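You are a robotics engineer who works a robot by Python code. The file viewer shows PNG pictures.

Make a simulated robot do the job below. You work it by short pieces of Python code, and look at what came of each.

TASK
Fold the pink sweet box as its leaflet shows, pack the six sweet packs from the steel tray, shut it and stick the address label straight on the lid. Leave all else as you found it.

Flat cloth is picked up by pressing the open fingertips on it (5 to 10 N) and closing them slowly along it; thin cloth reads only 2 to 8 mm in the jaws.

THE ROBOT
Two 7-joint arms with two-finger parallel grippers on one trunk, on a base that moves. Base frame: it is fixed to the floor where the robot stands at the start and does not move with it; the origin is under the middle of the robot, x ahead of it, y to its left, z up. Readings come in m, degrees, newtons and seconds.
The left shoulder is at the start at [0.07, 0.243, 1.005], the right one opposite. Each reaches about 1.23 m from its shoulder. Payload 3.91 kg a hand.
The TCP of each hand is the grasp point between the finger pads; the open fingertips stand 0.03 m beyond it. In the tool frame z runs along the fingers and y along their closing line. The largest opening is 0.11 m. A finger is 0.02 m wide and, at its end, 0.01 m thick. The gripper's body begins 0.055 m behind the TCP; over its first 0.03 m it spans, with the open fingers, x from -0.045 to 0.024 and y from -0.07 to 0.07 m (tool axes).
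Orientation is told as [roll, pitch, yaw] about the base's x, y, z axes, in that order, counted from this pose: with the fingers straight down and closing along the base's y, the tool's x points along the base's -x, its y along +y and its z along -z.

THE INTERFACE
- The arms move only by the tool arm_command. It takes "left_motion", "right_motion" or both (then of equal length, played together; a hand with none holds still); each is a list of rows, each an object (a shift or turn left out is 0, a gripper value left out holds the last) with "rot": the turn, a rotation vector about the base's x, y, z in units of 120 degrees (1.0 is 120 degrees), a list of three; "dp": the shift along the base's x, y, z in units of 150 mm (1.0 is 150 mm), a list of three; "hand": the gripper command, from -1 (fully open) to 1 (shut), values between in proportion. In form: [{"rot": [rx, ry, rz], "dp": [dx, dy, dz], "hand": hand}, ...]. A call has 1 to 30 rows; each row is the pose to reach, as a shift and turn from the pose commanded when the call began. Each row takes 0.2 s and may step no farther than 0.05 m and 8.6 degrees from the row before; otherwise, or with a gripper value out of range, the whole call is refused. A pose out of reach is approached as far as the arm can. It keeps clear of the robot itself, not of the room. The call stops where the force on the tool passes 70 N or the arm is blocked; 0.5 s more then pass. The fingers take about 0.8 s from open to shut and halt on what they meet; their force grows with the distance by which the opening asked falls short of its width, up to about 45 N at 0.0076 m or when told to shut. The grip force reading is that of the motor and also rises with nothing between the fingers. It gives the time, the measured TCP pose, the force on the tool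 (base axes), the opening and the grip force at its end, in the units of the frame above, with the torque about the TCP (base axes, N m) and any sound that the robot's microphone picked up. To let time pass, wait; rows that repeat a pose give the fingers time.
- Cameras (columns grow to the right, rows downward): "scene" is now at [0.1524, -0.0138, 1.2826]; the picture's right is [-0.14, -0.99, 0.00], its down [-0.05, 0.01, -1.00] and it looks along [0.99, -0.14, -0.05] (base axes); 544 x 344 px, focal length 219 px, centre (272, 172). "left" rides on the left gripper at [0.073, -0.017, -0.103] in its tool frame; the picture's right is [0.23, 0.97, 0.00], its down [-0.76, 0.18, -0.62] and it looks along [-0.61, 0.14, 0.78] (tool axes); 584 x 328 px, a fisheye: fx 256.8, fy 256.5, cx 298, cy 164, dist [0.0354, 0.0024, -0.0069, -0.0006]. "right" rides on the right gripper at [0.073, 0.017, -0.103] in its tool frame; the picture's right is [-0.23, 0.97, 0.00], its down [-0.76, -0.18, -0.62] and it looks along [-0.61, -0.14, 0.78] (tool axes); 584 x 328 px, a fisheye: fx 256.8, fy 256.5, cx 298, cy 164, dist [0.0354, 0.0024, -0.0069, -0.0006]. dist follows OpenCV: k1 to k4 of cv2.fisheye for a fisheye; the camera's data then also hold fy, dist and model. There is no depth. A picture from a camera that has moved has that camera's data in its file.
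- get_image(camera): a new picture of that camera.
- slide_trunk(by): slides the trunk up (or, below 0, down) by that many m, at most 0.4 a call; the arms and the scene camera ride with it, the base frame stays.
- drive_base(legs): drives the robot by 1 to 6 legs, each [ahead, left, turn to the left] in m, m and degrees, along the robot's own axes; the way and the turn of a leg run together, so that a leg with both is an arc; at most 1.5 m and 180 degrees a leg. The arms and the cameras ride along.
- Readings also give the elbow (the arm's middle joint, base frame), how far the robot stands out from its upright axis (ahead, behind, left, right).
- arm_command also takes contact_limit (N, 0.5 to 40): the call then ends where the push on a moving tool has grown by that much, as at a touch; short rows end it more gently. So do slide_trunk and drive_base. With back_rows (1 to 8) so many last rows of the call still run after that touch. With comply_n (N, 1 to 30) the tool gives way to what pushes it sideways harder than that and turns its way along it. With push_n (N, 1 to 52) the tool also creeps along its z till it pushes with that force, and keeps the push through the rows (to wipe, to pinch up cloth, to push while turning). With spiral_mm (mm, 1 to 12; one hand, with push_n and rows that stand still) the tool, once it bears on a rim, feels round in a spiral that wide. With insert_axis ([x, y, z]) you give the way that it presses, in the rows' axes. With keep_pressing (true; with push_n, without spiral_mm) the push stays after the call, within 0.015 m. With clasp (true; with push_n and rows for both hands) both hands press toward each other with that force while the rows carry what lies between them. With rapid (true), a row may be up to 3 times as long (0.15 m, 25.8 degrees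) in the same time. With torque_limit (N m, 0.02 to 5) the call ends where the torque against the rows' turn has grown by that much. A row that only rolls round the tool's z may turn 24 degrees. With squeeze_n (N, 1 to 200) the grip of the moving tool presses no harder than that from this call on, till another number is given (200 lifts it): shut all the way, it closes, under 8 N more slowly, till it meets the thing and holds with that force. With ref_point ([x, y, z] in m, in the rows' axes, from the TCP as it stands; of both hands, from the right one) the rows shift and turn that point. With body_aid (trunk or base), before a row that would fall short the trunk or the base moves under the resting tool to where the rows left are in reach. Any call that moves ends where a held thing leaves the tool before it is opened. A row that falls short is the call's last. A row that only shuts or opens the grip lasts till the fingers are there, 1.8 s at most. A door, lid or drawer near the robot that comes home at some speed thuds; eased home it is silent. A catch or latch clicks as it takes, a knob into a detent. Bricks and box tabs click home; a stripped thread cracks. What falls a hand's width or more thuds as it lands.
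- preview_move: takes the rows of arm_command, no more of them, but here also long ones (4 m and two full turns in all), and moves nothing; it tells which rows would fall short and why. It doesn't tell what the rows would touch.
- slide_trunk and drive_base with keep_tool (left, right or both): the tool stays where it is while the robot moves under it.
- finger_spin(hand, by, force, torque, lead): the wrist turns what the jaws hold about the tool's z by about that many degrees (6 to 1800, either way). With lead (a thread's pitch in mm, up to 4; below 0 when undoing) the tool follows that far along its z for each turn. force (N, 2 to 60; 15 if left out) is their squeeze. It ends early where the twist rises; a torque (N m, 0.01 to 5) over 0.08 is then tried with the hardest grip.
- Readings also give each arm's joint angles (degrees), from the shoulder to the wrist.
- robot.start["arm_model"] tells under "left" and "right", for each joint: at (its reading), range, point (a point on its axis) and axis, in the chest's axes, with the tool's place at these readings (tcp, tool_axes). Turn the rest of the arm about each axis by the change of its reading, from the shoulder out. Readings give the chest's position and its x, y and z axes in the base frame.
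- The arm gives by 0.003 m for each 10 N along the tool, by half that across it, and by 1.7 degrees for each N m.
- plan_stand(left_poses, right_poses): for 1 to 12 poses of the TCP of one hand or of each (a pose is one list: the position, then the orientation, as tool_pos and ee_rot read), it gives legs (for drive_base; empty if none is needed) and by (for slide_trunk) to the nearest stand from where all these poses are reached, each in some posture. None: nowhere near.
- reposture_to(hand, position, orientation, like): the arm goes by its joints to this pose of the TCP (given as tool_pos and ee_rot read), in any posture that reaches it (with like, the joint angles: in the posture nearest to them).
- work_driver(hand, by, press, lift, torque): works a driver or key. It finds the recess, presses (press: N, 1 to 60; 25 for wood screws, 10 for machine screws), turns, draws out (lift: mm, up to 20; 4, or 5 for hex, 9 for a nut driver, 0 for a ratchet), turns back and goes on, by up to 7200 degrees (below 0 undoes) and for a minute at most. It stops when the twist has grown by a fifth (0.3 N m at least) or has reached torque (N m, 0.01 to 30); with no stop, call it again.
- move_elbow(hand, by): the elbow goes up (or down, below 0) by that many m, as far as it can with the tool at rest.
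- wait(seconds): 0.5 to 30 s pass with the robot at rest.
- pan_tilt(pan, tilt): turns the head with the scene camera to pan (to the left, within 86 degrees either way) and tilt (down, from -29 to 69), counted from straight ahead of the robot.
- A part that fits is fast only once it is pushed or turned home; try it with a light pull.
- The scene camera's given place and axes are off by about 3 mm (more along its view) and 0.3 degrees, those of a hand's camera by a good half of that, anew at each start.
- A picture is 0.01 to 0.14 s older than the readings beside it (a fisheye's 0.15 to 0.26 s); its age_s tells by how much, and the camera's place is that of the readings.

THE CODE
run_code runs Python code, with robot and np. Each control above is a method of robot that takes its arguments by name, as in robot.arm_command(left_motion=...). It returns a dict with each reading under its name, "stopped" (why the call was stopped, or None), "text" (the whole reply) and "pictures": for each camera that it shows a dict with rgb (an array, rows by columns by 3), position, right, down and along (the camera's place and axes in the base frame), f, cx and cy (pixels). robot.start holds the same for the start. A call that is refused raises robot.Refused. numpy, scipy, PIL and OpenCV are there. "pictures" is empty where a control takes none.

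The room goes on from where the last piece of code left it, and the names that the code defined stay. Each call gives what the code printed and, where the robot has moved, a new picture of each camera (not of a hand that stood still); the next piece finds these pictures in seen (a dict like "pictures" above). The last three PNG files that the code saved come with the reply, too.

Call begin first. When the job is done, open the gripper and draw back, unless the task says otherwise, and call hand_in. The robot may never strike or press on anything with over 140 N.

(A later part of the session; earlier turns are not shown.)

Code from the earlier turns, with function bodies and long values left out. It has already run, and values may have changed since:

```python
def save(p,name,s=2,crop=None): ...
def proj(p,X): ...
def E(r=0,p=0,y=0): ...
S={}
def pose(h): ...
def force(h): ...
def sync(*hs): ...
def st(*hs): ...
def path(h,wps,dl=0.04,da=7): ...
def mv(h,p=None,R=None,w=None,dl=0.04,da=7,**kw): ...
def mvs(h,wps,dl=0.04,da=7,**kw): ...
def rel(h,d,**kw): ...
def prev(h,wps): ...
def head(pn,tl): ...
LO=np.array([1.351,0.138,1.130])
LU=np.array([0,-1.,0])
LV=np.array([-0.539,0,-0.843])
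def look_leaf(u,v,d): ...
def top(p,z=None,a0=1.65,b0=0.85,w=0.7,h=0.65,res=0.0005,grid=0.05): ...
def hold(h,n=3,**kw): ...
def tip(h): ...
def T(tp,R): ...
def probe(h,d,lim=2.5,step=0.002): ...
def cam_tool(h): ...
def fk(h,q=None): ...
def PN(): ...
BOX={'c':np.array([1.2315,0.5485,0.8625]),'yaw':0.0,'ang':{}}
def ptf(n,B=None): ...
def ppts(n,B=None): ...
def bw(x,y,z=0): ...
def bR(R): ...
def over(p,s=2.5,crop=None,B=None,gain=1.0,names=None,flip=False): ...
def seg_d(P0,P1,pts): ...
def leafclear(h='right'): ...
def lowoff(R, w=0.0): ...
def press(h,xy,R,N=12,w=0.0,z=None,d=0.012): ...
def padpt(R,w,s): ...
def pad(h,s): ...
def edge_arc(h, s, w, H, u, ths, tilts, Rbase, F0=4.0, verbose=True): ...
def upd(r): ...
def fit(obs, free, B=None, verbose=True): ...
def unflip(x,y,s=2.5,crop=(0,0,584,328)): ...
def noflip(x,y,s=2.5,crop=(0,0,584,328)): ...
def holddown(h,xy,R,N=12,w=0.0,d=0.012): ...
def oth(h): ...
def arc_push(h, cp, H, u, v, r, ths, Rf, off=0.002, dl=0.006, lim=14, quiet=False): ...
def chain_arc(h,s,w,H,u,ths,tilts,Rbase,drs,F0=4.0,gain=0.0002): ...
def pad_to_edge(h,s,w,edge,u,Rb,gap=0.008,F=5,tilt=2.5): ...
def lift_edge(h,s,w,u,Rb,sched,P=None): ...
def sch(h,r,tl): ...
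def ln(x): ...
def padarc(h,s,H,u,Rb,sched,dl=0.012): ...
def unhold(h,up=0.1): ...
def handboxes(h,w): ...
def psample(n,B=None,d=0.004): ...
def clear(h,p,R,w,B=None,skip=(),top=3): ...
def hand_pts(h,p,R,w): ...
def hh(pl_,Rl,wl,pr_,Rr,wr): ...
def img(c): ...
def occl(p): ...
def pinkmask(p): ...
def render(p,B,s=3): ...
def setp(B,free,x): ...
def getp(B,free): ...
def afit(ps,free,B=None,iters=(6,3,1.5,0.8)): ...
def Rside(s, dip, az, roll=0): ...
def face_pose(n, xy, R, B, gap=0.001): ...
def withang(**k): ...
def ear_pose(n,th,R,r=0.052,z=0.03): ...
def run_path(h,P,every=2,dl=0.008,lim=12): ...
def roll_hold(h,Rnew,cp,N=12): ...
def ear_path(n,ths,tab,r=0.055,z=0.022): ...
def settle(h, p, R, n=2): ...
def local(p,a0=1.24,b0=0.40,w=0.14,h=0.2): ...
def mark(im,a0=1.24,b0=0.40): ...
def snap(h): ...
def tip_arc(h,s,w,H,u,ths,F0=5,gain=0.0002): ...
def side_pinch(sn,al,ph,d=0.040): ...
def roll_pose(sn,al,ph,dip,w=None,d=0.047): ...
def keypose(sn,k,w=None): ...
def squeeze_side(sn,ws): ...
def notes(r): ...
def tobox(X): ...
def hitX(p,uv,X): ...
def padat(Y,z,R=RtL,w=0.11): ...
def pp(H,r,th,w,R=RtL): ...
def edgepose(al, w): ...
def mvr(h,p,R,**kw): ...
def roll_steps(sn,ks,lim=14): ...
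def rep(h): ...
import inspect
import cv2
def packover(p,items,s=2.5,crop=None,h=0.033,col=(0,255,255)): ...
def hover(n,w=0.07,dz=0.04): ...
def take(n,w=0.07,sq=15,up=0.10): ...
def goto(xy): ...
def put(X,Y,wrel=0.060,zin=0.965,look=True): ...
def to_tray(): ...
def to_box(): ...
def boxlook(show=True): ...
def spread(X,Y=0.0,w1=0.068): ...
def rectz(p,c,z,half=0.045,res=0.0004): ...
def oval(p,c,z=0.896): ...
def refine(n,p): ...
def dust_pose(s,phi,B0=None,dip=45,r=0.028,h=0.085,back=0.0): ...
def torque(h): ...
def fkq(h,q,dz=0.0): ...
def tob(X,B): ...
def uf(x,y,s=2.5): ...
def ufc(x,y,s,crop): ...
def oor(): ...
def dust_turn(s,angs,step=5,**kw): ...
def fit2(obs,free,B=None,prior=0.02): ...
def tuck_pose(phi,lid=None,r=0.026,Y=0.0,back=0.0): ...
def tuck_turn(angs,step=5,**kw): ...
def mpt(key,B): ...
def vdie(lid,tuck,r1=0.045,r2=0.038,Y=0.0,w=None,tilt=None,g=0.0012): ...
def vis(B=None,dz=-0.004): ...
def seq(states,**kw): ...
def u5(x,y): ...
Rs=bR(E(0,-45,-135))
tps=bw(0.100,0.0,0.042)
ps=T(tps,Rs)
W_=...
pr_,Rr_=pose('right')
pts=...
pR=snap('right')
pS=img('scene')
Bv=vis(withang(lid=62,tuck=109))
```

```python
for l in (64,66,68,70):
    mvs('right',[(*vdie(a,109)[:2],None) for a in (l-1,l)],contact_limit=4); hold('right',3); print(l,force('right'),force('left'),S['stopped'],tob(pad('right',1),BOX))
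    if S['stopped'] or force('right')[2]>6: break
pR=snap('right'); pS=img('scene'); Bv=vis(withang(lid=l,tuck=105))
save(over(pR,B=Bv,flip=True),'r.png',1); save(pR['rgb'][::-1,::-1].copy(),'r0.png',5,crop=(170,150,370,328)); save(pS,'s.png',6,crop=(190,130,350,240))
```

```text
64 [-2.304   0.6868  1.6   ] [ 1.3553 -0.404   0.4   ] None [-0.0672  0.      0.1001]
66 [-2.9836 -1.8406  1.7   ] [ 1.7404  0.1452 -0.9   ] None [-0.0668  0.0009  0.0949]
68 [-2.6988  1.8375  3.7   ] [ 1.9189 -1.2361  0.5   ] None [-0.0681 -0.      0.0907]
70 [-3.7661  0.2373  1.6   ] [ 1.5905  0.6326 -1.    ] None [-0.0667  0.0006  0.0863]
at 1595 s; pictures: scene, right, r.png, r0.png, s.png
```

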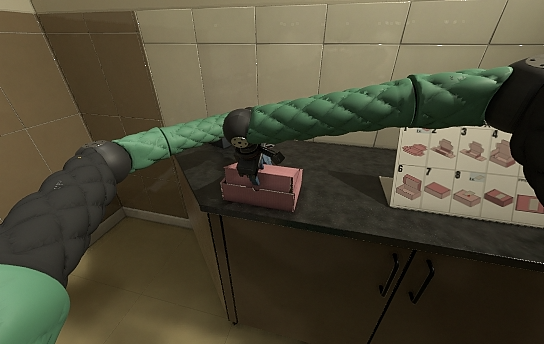

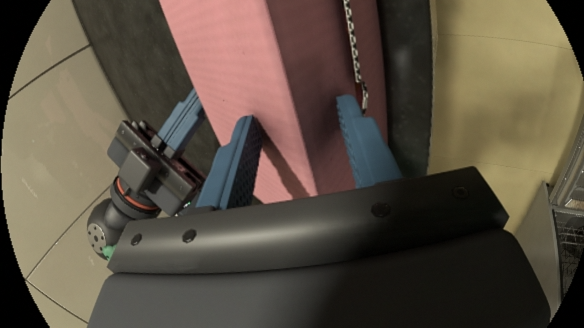

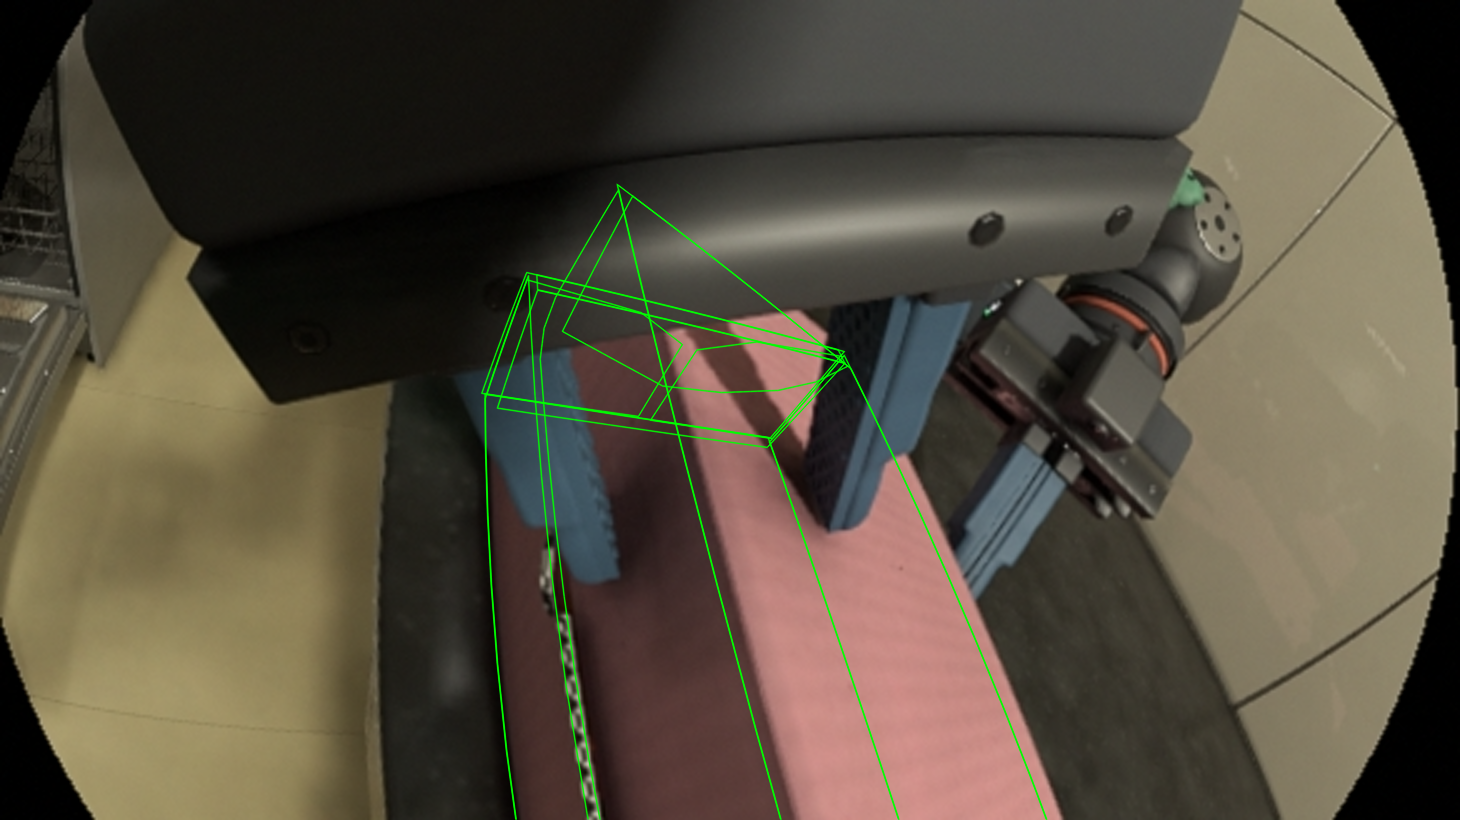

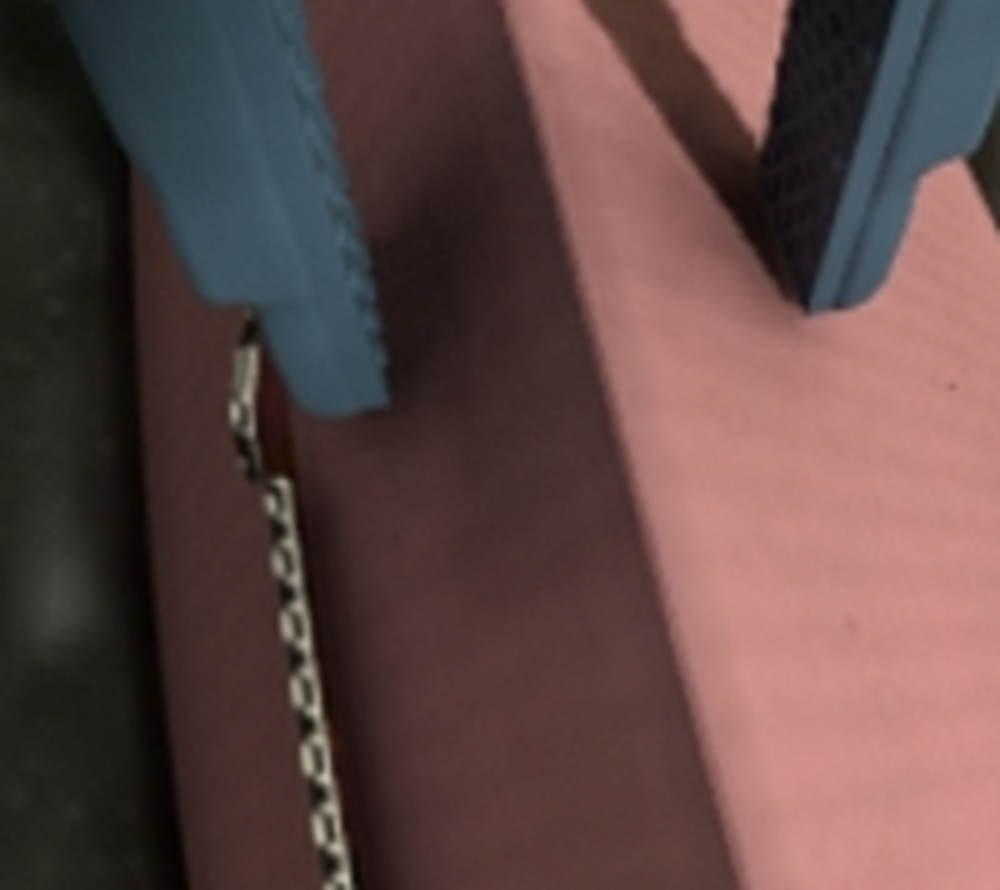

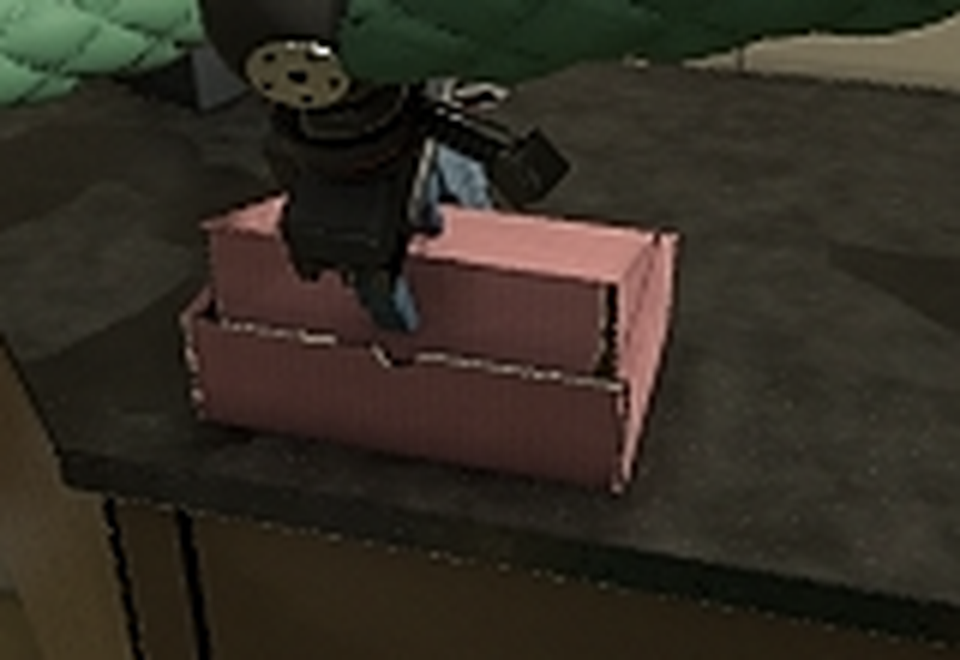

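```python
mvs('right',[(*vdie(a,109)[:2],None) for a in (71,71.5)],contact_limit=4); hold('right',2); print(force('right'),S['stopped'])
ok=seq([(72,100,0.0505,23),(73,100,0.0545,17),(74,100,0.059,11),(75,100,0.065,5),(76,100,0.073,0),(77,100,0.083,0),(78,100,0.095,0)])
pR=snap('right'); save(pR['rgb'][::-1,::-1].copy(),'r0.png',2.5)
if ok:
    for l in (81,84,86,88):
        mvs('right',[(*vdie(a,95,w=0.095,tilt=0)[:2],None) for a in (l-2,l-1,l)],contact_limit=6); hold('right',3); print(l,force('right'),force('left'),S['stopped'],tob(pad('right',-1),BOX))
        if S['stopped'] or force('right')[2]>12: break
pR=snap('right'); pS=img('scene'); Bv=vis(withang(lid=l,tuck=92))
save(over(pR,B=Bv,flip=True),'r.png',1); save(pS,'s.png',6,crop=(190,130,350,240))
```

```text
[-3.1504  0.5702  0.8   ] None
(72, 100, 0.0505, 23) 0.0505 0.0505 g 0.9 [1.9 0.5 2. ]
(73, 100, 0.0545, 17) 0.0545 0.0547 g 0.5 [1.5 1.5 1.4]
(74, 100, 0.059, 11) 0.059 0.0585 g 0.1 [0.  0.1 0.9]
(75, 100, 0.065, 5) 0.065 0.0647 g 0.1 [ 0.6 -0.5  1.8]
(76, 100, 0.073, 0) 0.073 0.0725 g 0.2 [0.8 0.7 1.1]
(77, 100, 0.083, 0) 0.083 0.0827 g 0.1 [-0.5 -1.3  1. ]
(78, 100, 0.095, 0) 0.095 0.0946 g 0.1 [-0.1  0.3 -0.2]
81 [-0.114  -0.6301  1.8   ] [-0.8607  0.3304  1.    ] None [-0.0319  0.0002  0.0873]
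84 [ 0.7728 -0.3779  1.5   ] [ 0.0189  0.806  -0.3   ] None [-0.0336  0.0013  0.0826]
86 [-1.0771  0.0997  2.    ] [-0.6776  0.202  -0.6   ] None [-0.0322  0.      0.0811]
88 [ 0.6776 -0.202   1.6   ] [-0.3519 -0.1902 -0.4   ] None [-0.0331  0.0002  0.0756]
at 1613 s; pictures: scene, right, r0.png, r.png, s.png
```

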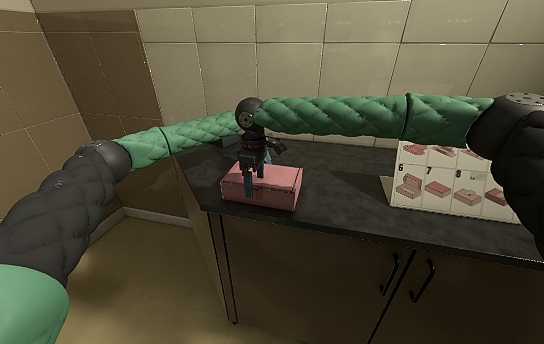

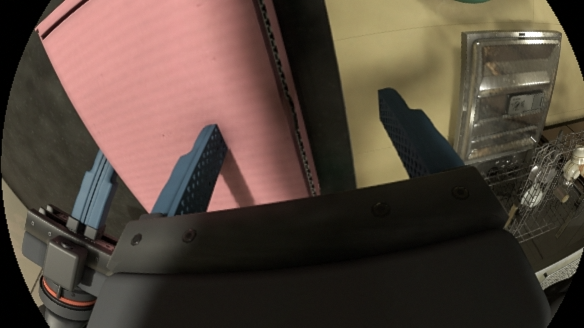

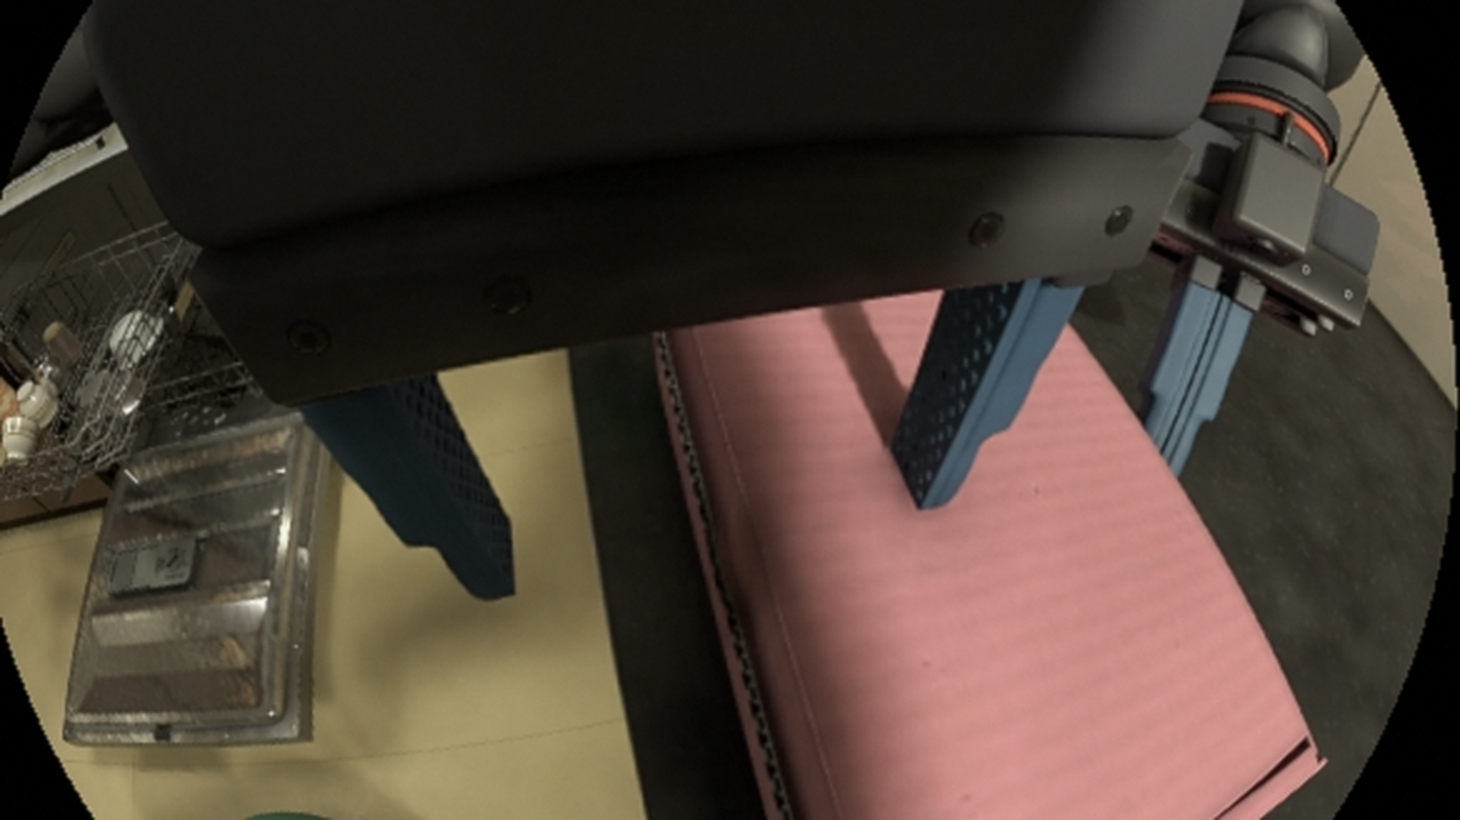

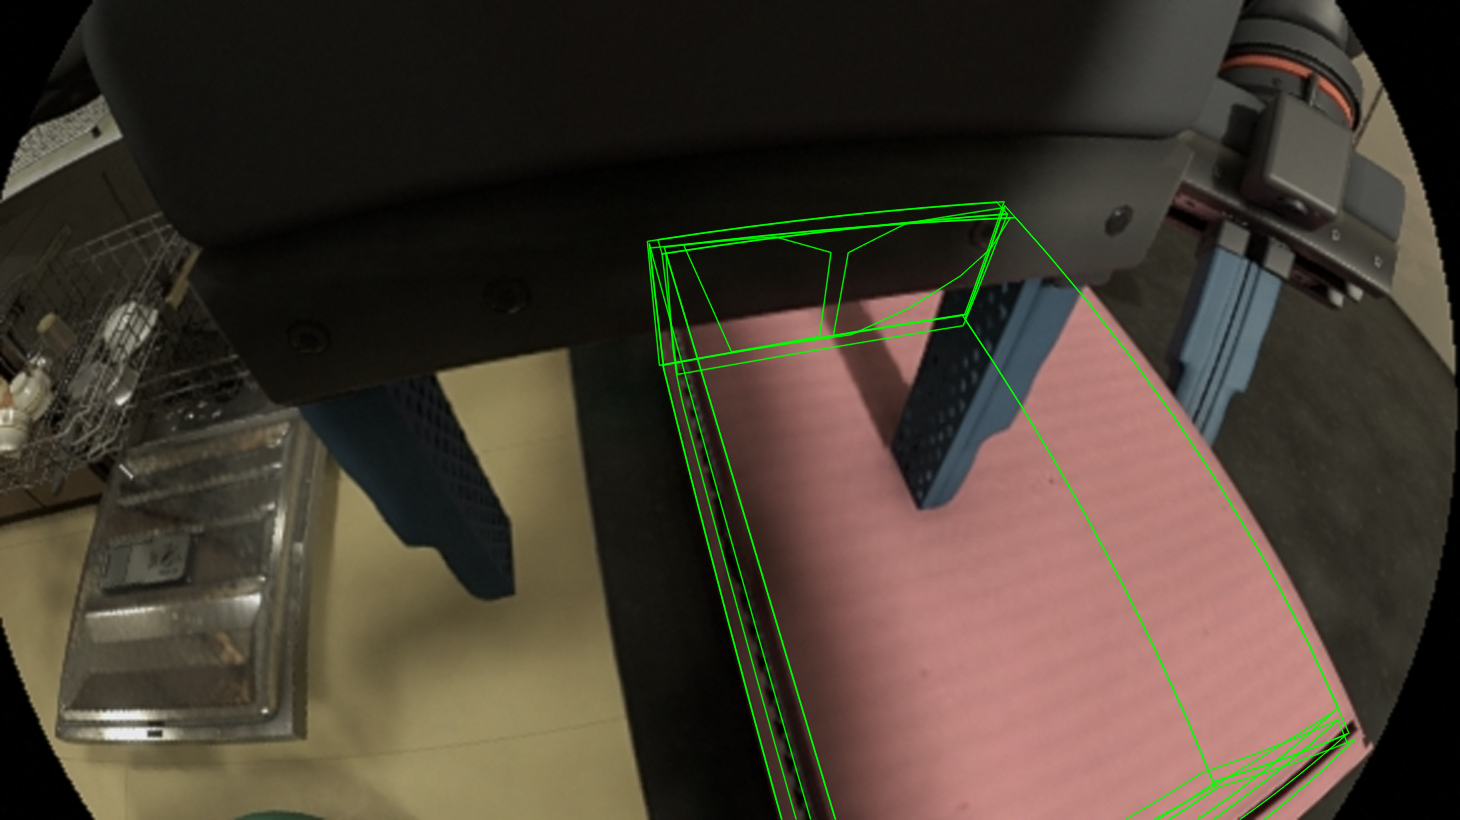

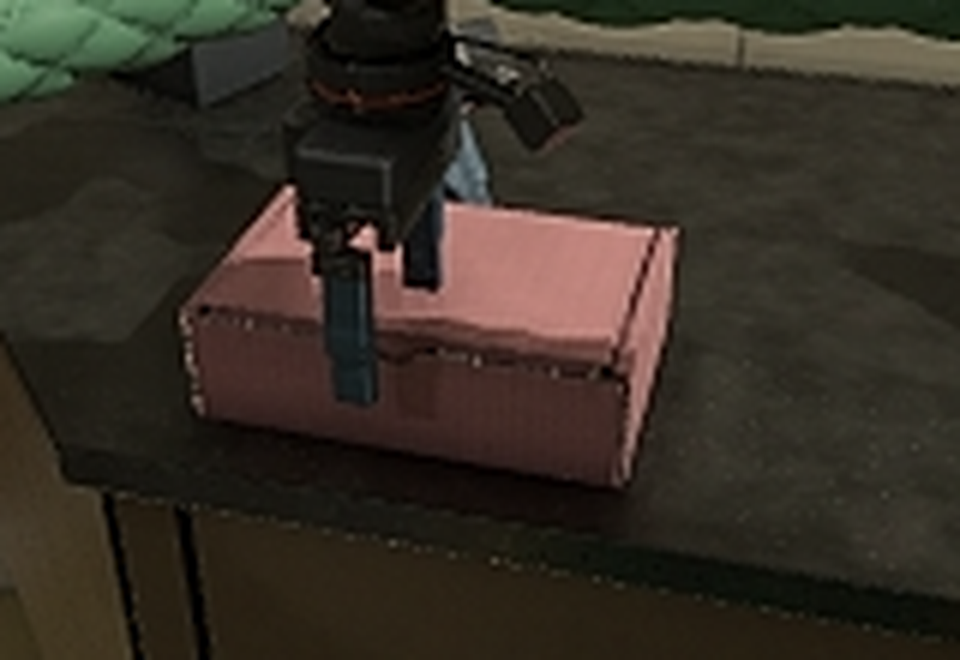

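```python
for i in range(7):
    rel('right',[0,0,-0.0015],contact_limit=6); hold('right',3); F=force('right'); z=tob(pad('right',-1),BOX)[2]
    print(i,F.round(1),S['stopped'],round(z,4))
    if S['stopped'] or F[2]>6 or 'heard' in S['text'] or z<0.067: break
pR=snap('right'); pS=img('scene')
save(pR['rgb'][::-1,::-1].copy(),'r0.png',2.5); save(pS,'s.png',6,crop=(190,130,350,240))
```

```text
0 [0.4 0.9 1.8] None 0.0725
1 [-0.3 -0.1  1.3] None 0.0716
2 [-0.2 -0.9  1.5] None 0.07
3 [ 1.4 -1.3  1.3] None 0.0682
4 [-1.   0.5  1.6] None 0.0675
5 [-2.4 -1.1  3.6] None 0.0674
6 [-0.2 -0.7  6.2] None 0.0674
at 1622 s; pictures: scene, right, r0.png, s.png
```

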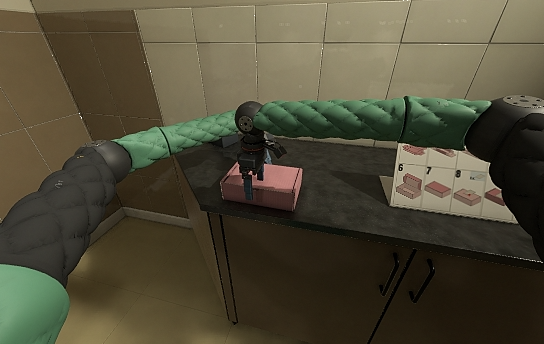

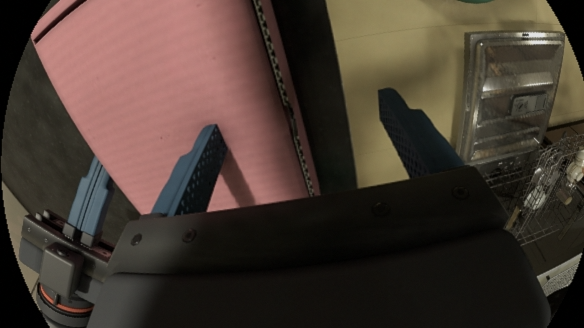

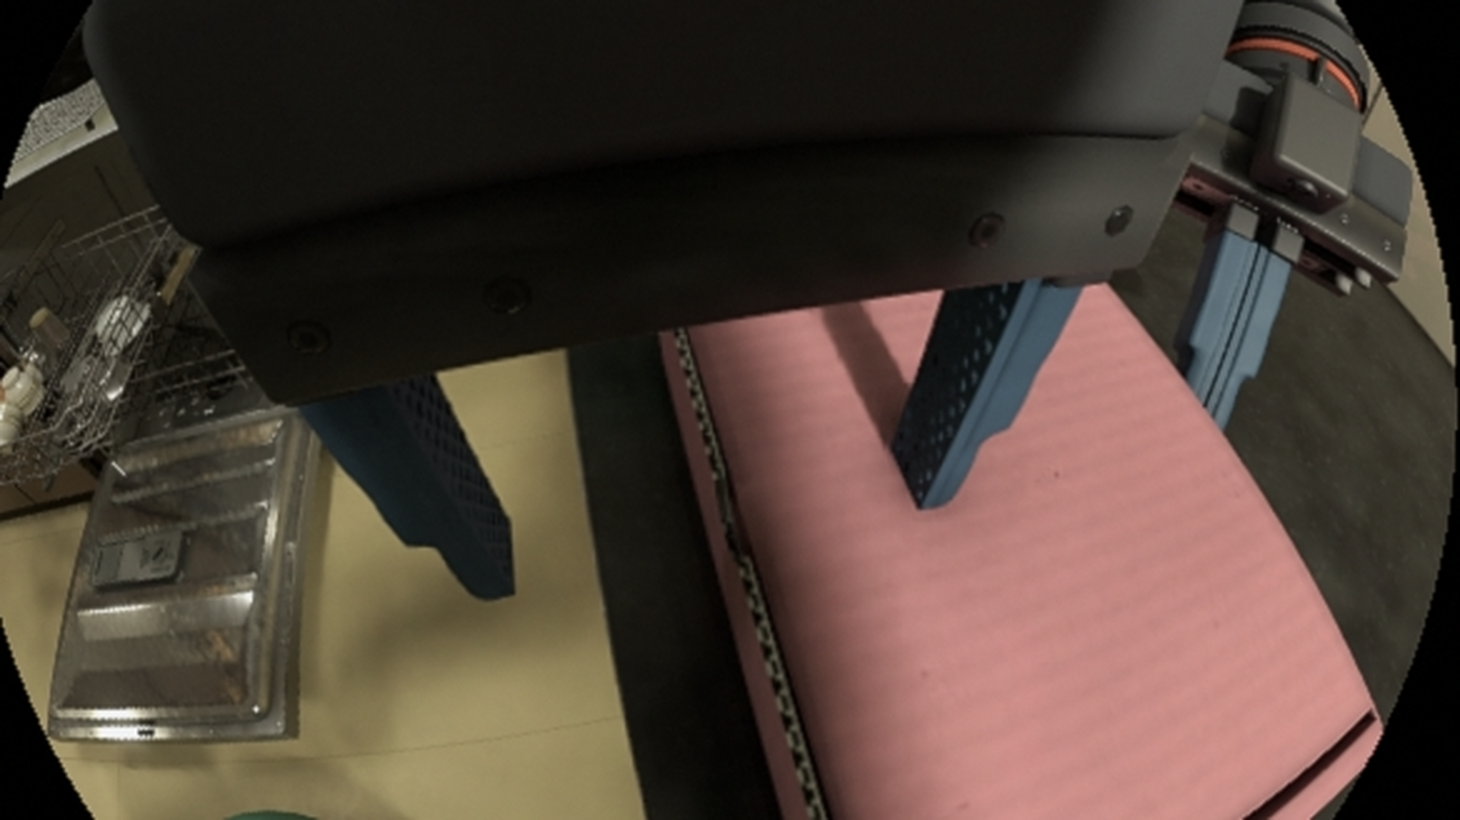

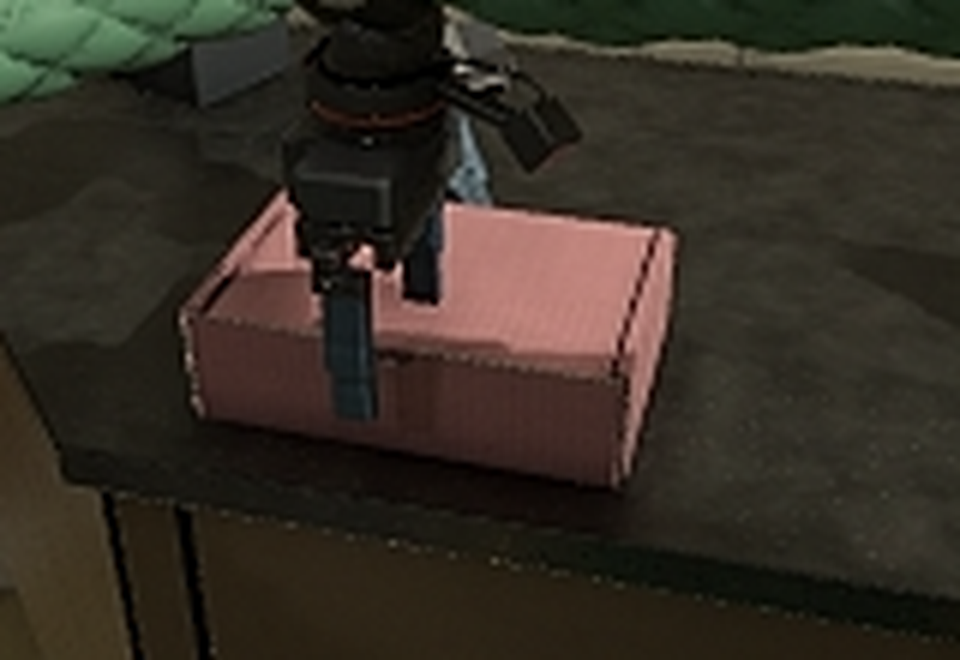

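```python
for i in range(4):
    rel('right',[0,0,0.003],dl=0.0015); hold('right',3); print(force('right').round(1),round(tob(pad('right',-1),BOX)[2],4))
rel('right',[0,0,0.03],dl=0.006)
pR=snap('right'); save(pR['rgb'][::-1,::-1].copy(),'r0.png',2.5)
sync('left')
mvs('left',[(ps+[0.03,0.02,0.01],Rs,0.0),(np.array([1.33,0.70,1.0]),Rs,0.0)],dl=0.02)
W_=[(np.array([1.20,0.80,1.06]),E(0,-45,-105),0.11),(np.array([1.15,0.80,0.985]),E(0,-55,-90),0.11)]
prev('left',W_); mvs('left',W_)
pL=snap('left'); pS=img('scene'); Bv=vis(withang(lid=90,tuck=90))
save(over(pL,s=4,B=Bv,flip=True)[500:1312,500:1800],'l.png',1); save(pL['rgb'][::-1,::-1].copy(),'l0.png',4,crop=(125,125,450,328))
```

```text
[1.4 1.4 1.9] 0.0674
[ 1.2 -0.8 -0.6] 0.0699
[-0.4 -0.8 -0.1] 0.073
[-1.  -0.2  0.6] 0.0771
every row is in reach
at 1635 s; pictures: scene, right, left, r0.png, l.png, l0.png
```

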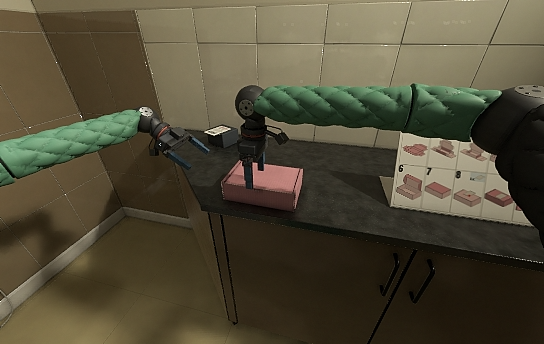

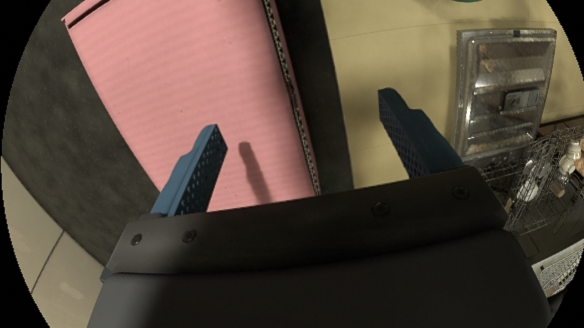

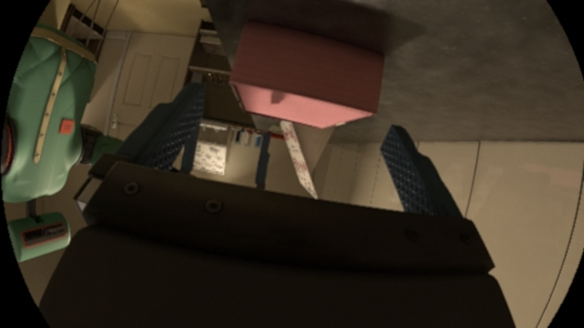

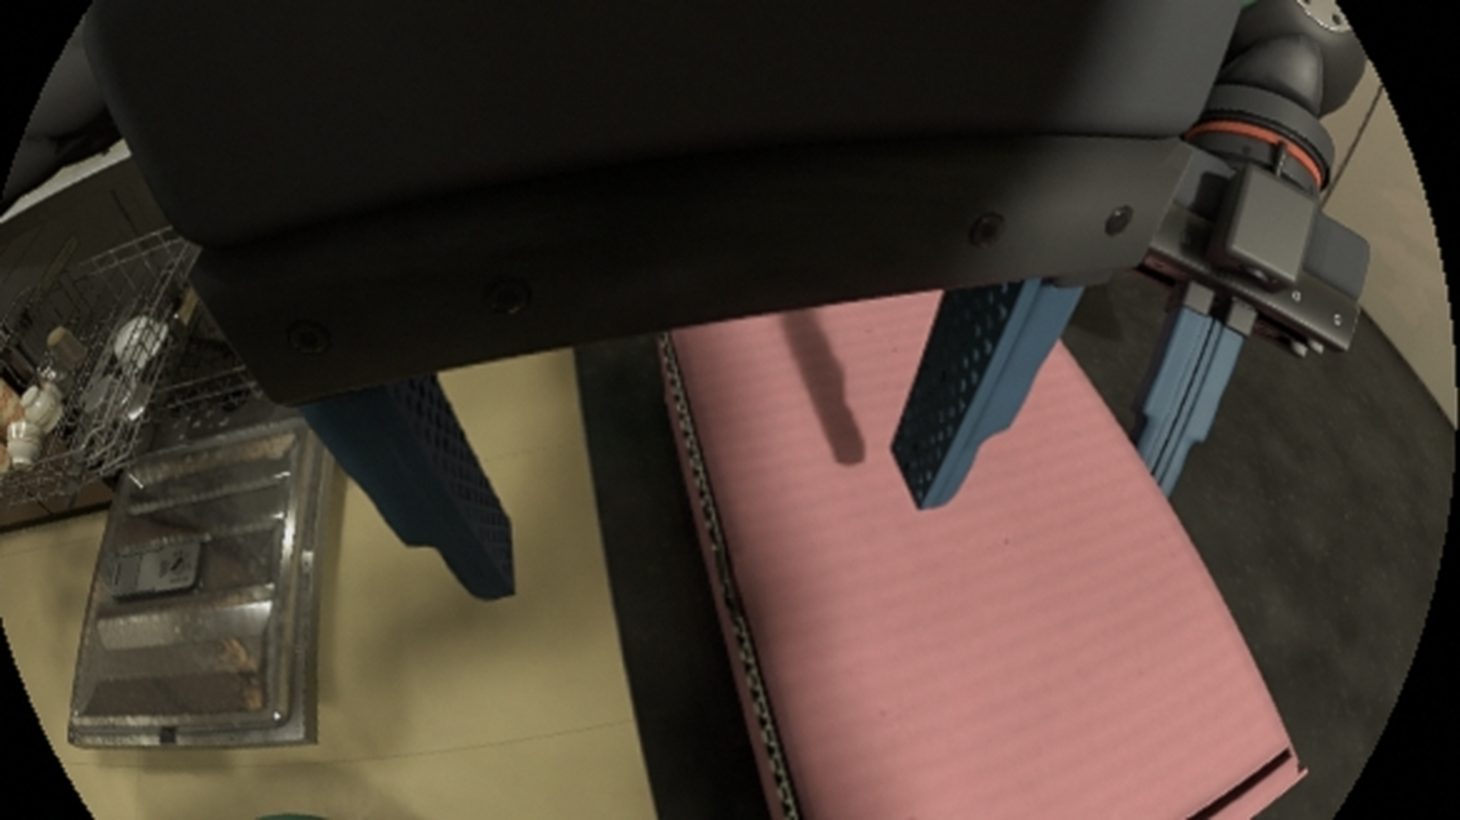

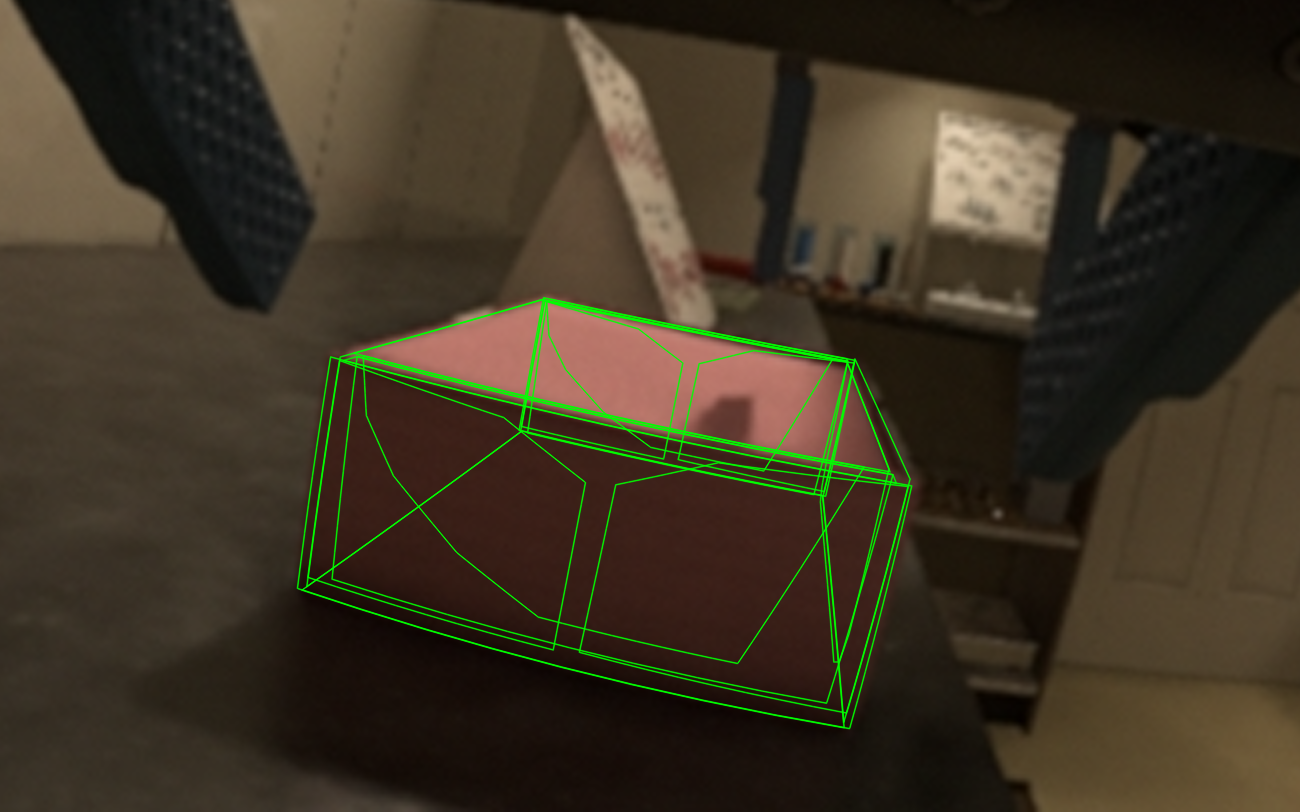

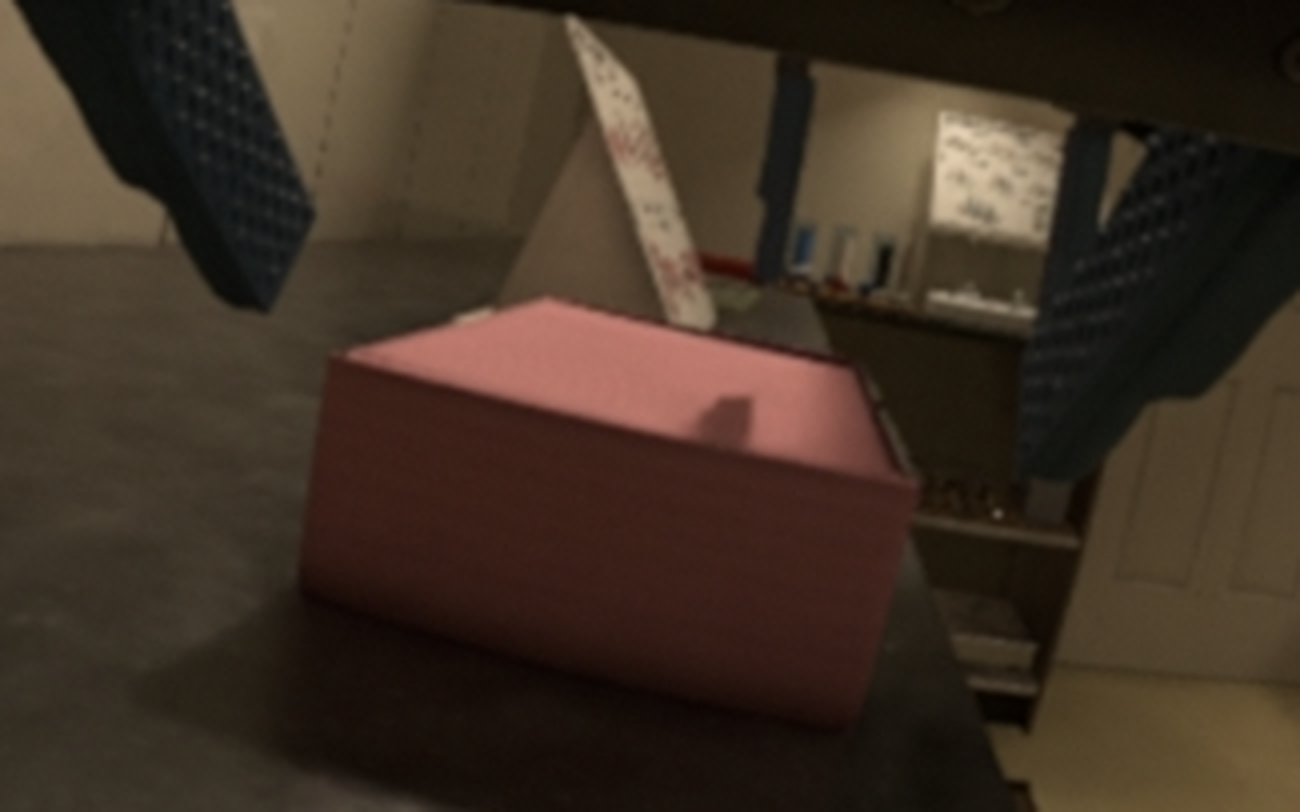

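```python
BOX['ang'].update(lid=91.3,tuck=90,dustL=89,dustR=88)
sync('right')
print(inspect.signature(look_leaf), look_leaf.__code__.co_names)
W_=[(np.array([1.10,0.45,1.12]),E(0,-15,50),0.11),(np.array([1.08,0.15,1.12]),E(0,-30,10),0.11),(np.array([1.13,-0.19,1.06]),E(0,-38,0),0.11)]
prev('right',W_); mvs('right',W_); st(); print(leafclear('right'))
pR=snap('right'); save(pR['rgb'][::-1,::-1].copy(),'r.png',2.5)
W_=[(np.array([1.20,0.85,1.10]),E(0,-40,-50),0.11),(np.array([1.43,0.93,1.08]),E(0,-25,-40),0.11)]
prev('left',W_); mvs('left',W_); st()
pL=snap('left'); save(pL['rgb'][::-1,::-1].copy(),'l.png',2.5)
```

```text
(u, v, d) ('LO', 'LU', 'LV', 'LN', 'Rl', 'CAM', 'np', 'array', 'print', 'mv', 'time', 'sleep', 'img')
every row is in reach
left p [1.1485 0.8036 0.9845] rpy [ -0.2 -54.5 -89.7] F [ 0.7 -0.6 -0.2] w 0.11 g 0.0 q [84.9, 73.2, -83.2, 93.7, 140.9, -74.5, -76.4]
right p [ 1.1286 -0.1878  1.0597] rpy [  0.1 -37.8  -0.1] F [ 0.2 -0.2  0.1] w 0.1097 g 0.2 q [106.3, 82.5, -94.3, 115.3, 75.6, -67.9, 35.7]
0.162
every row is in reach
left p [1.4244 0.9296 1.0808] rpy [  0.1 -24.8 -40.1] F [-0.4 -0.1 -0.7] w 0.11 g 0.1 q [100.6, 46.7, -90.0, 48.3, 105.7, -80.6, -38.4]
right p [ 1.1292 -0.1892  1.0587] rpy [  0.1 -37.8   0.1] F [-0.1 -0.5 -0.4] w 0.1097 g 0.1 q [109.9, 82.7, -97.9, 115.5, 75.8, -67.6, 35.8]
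at 1647 s; pictures: scene, right, left, r.png, l.png
```

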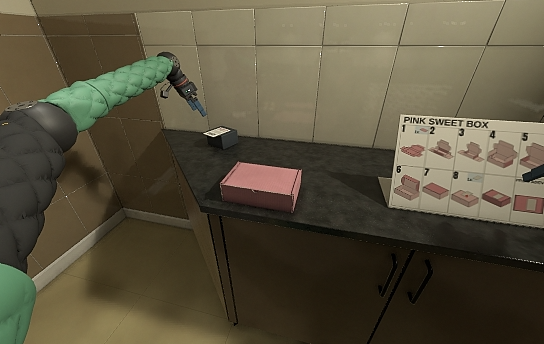

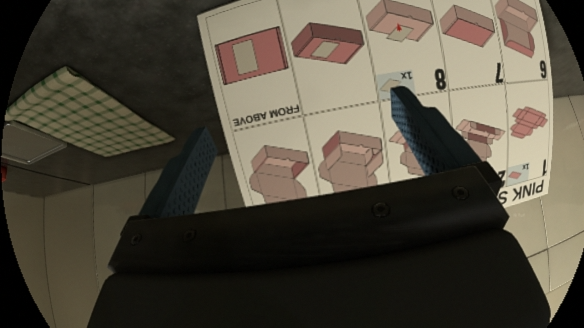

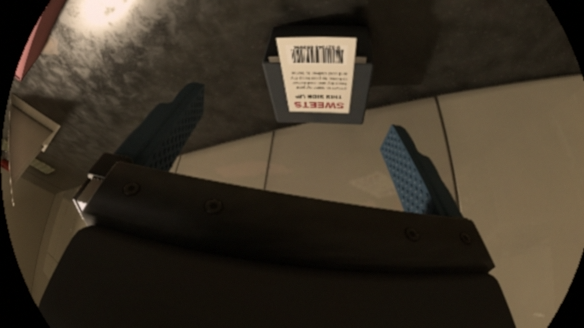

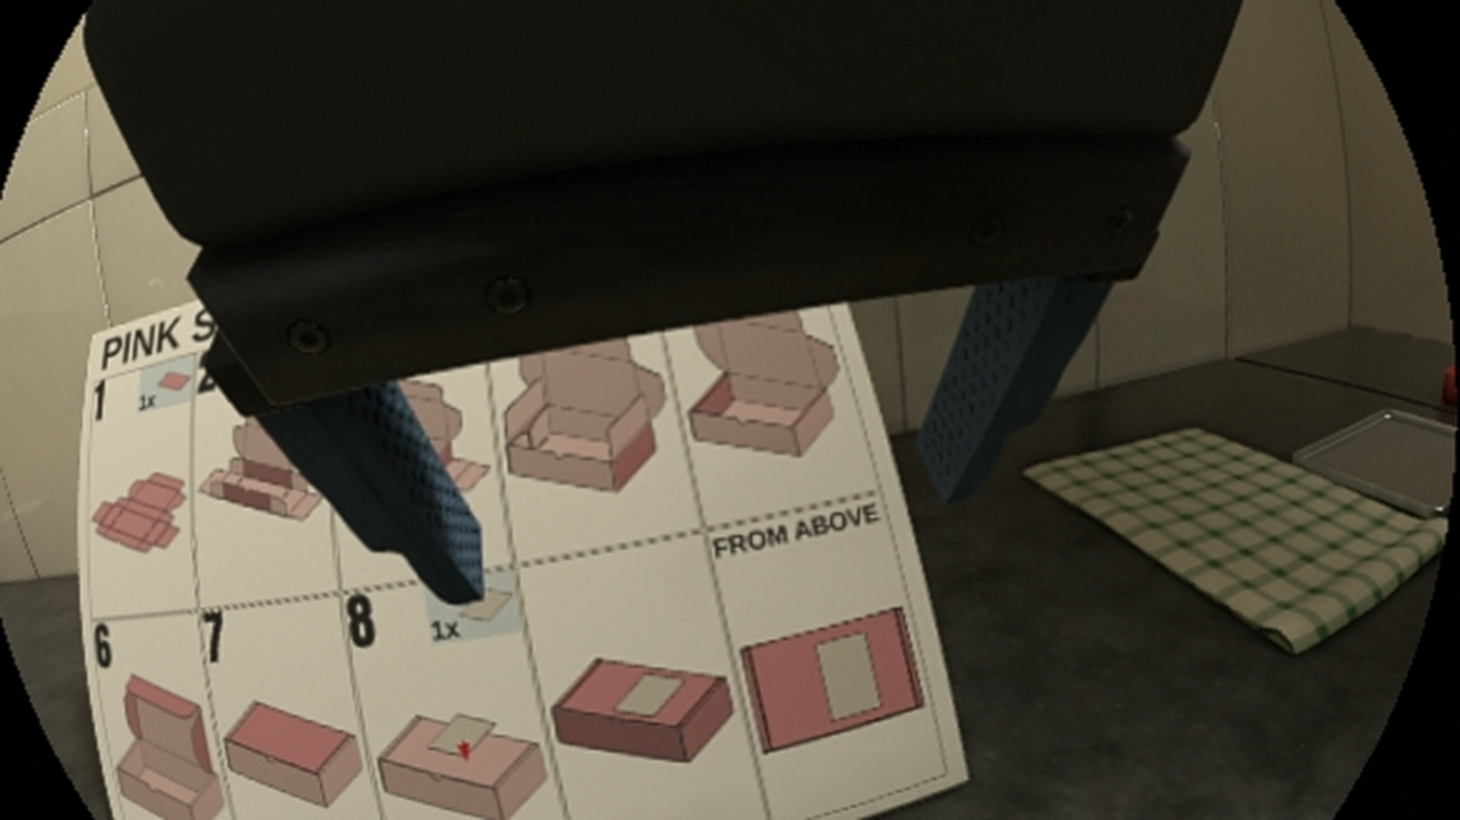

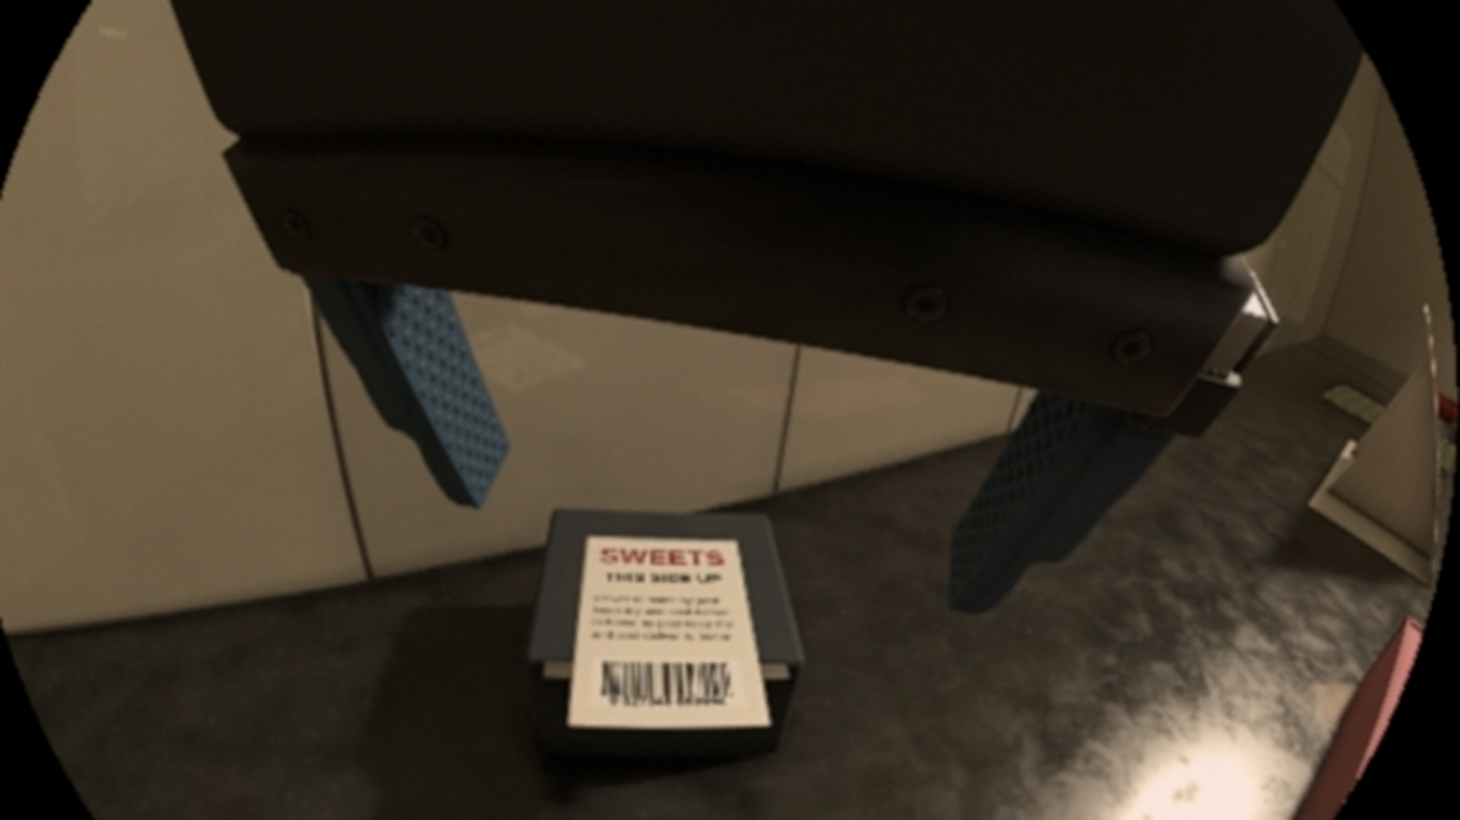

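```python
def planeview(p,O,U,V,w,h,res):
    n,m=int(h/res),int(w/res); ii,jj=np.mgrid[0:n,0:m]
    X=O+(jj[...,None]+0.5)*res*U+(ii[...,None]+0.5)*res*V
    uv=np.array(proj(p,X.reshape(-1,3))).reshape(n,m,2).astype(np.float32)
    return cv2.remap(p['rgb'],uv[...,0],uv[...,1],cv2.INTER_CUBIC)
im=planeview(pR,LO+0.16*LU+0.17*LV,LU,LV,0.27,0.14,0.0002); save(im,'leaf.png',1)
pLa=pL
mv('left',[1.44,0.96,1.02],E(0,-40,-75)); pLb=snap('left'); st()
mv('left',[1.44,0.86,1.02],E(0,-42,-5)); pLc=snap('left'); st()
save(pLb['rgb'][::-1,::-1].copy(),'l.png',2.5); save(pLc['rgb'][::-1,::-1].copy(),'l2.png',2.5)
```

```text
>> left hand out of reach, approached as far as the arm can: row 6 (row 6: the arm is stretched; short by 0.011 m and 6.0 degrees)
left p [1.4366 0.9556 1.0281] rpy [ -1.1 -37.5 -69.1] F [-0.4  0.7 -0.2] w 0.11 g 0.1 q [93.8, 36.1, -79.3, 18.7, 116.4, -94.6, -83.7]
right p [ 1.1296 -0.1898  1.0587] rpy [  0.1 -37.8  -0.1] F [ 0.  -0.7 -0.6] w 0.1097 g 0.2 q [109.9, 82.7, -97.9, 115.5, 75.9, -67.6, 35.8]
left p [1.4389 0.855  1.0286] rpy [ -0.8 -39.5   1. ] F [ 0.5 -0.2 -0.6] w 0.11 g 0.1 q [101.3, 51.9, -99.0, 72.3, 81.4, -54.7, 25.3]
right p [ 1.1297 -0.1899  1.0587] rpy [  0.1 -37.8  -0.1] F [-0.1  0.  -0.1] w 0.1097 g 0.0 q [107.3, 82.6, -95.0, 115.4, 75.8, -68.1, 35.7]
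at 1654 s; pictures: scene, left, leaf.png, l.png, l2.png
```

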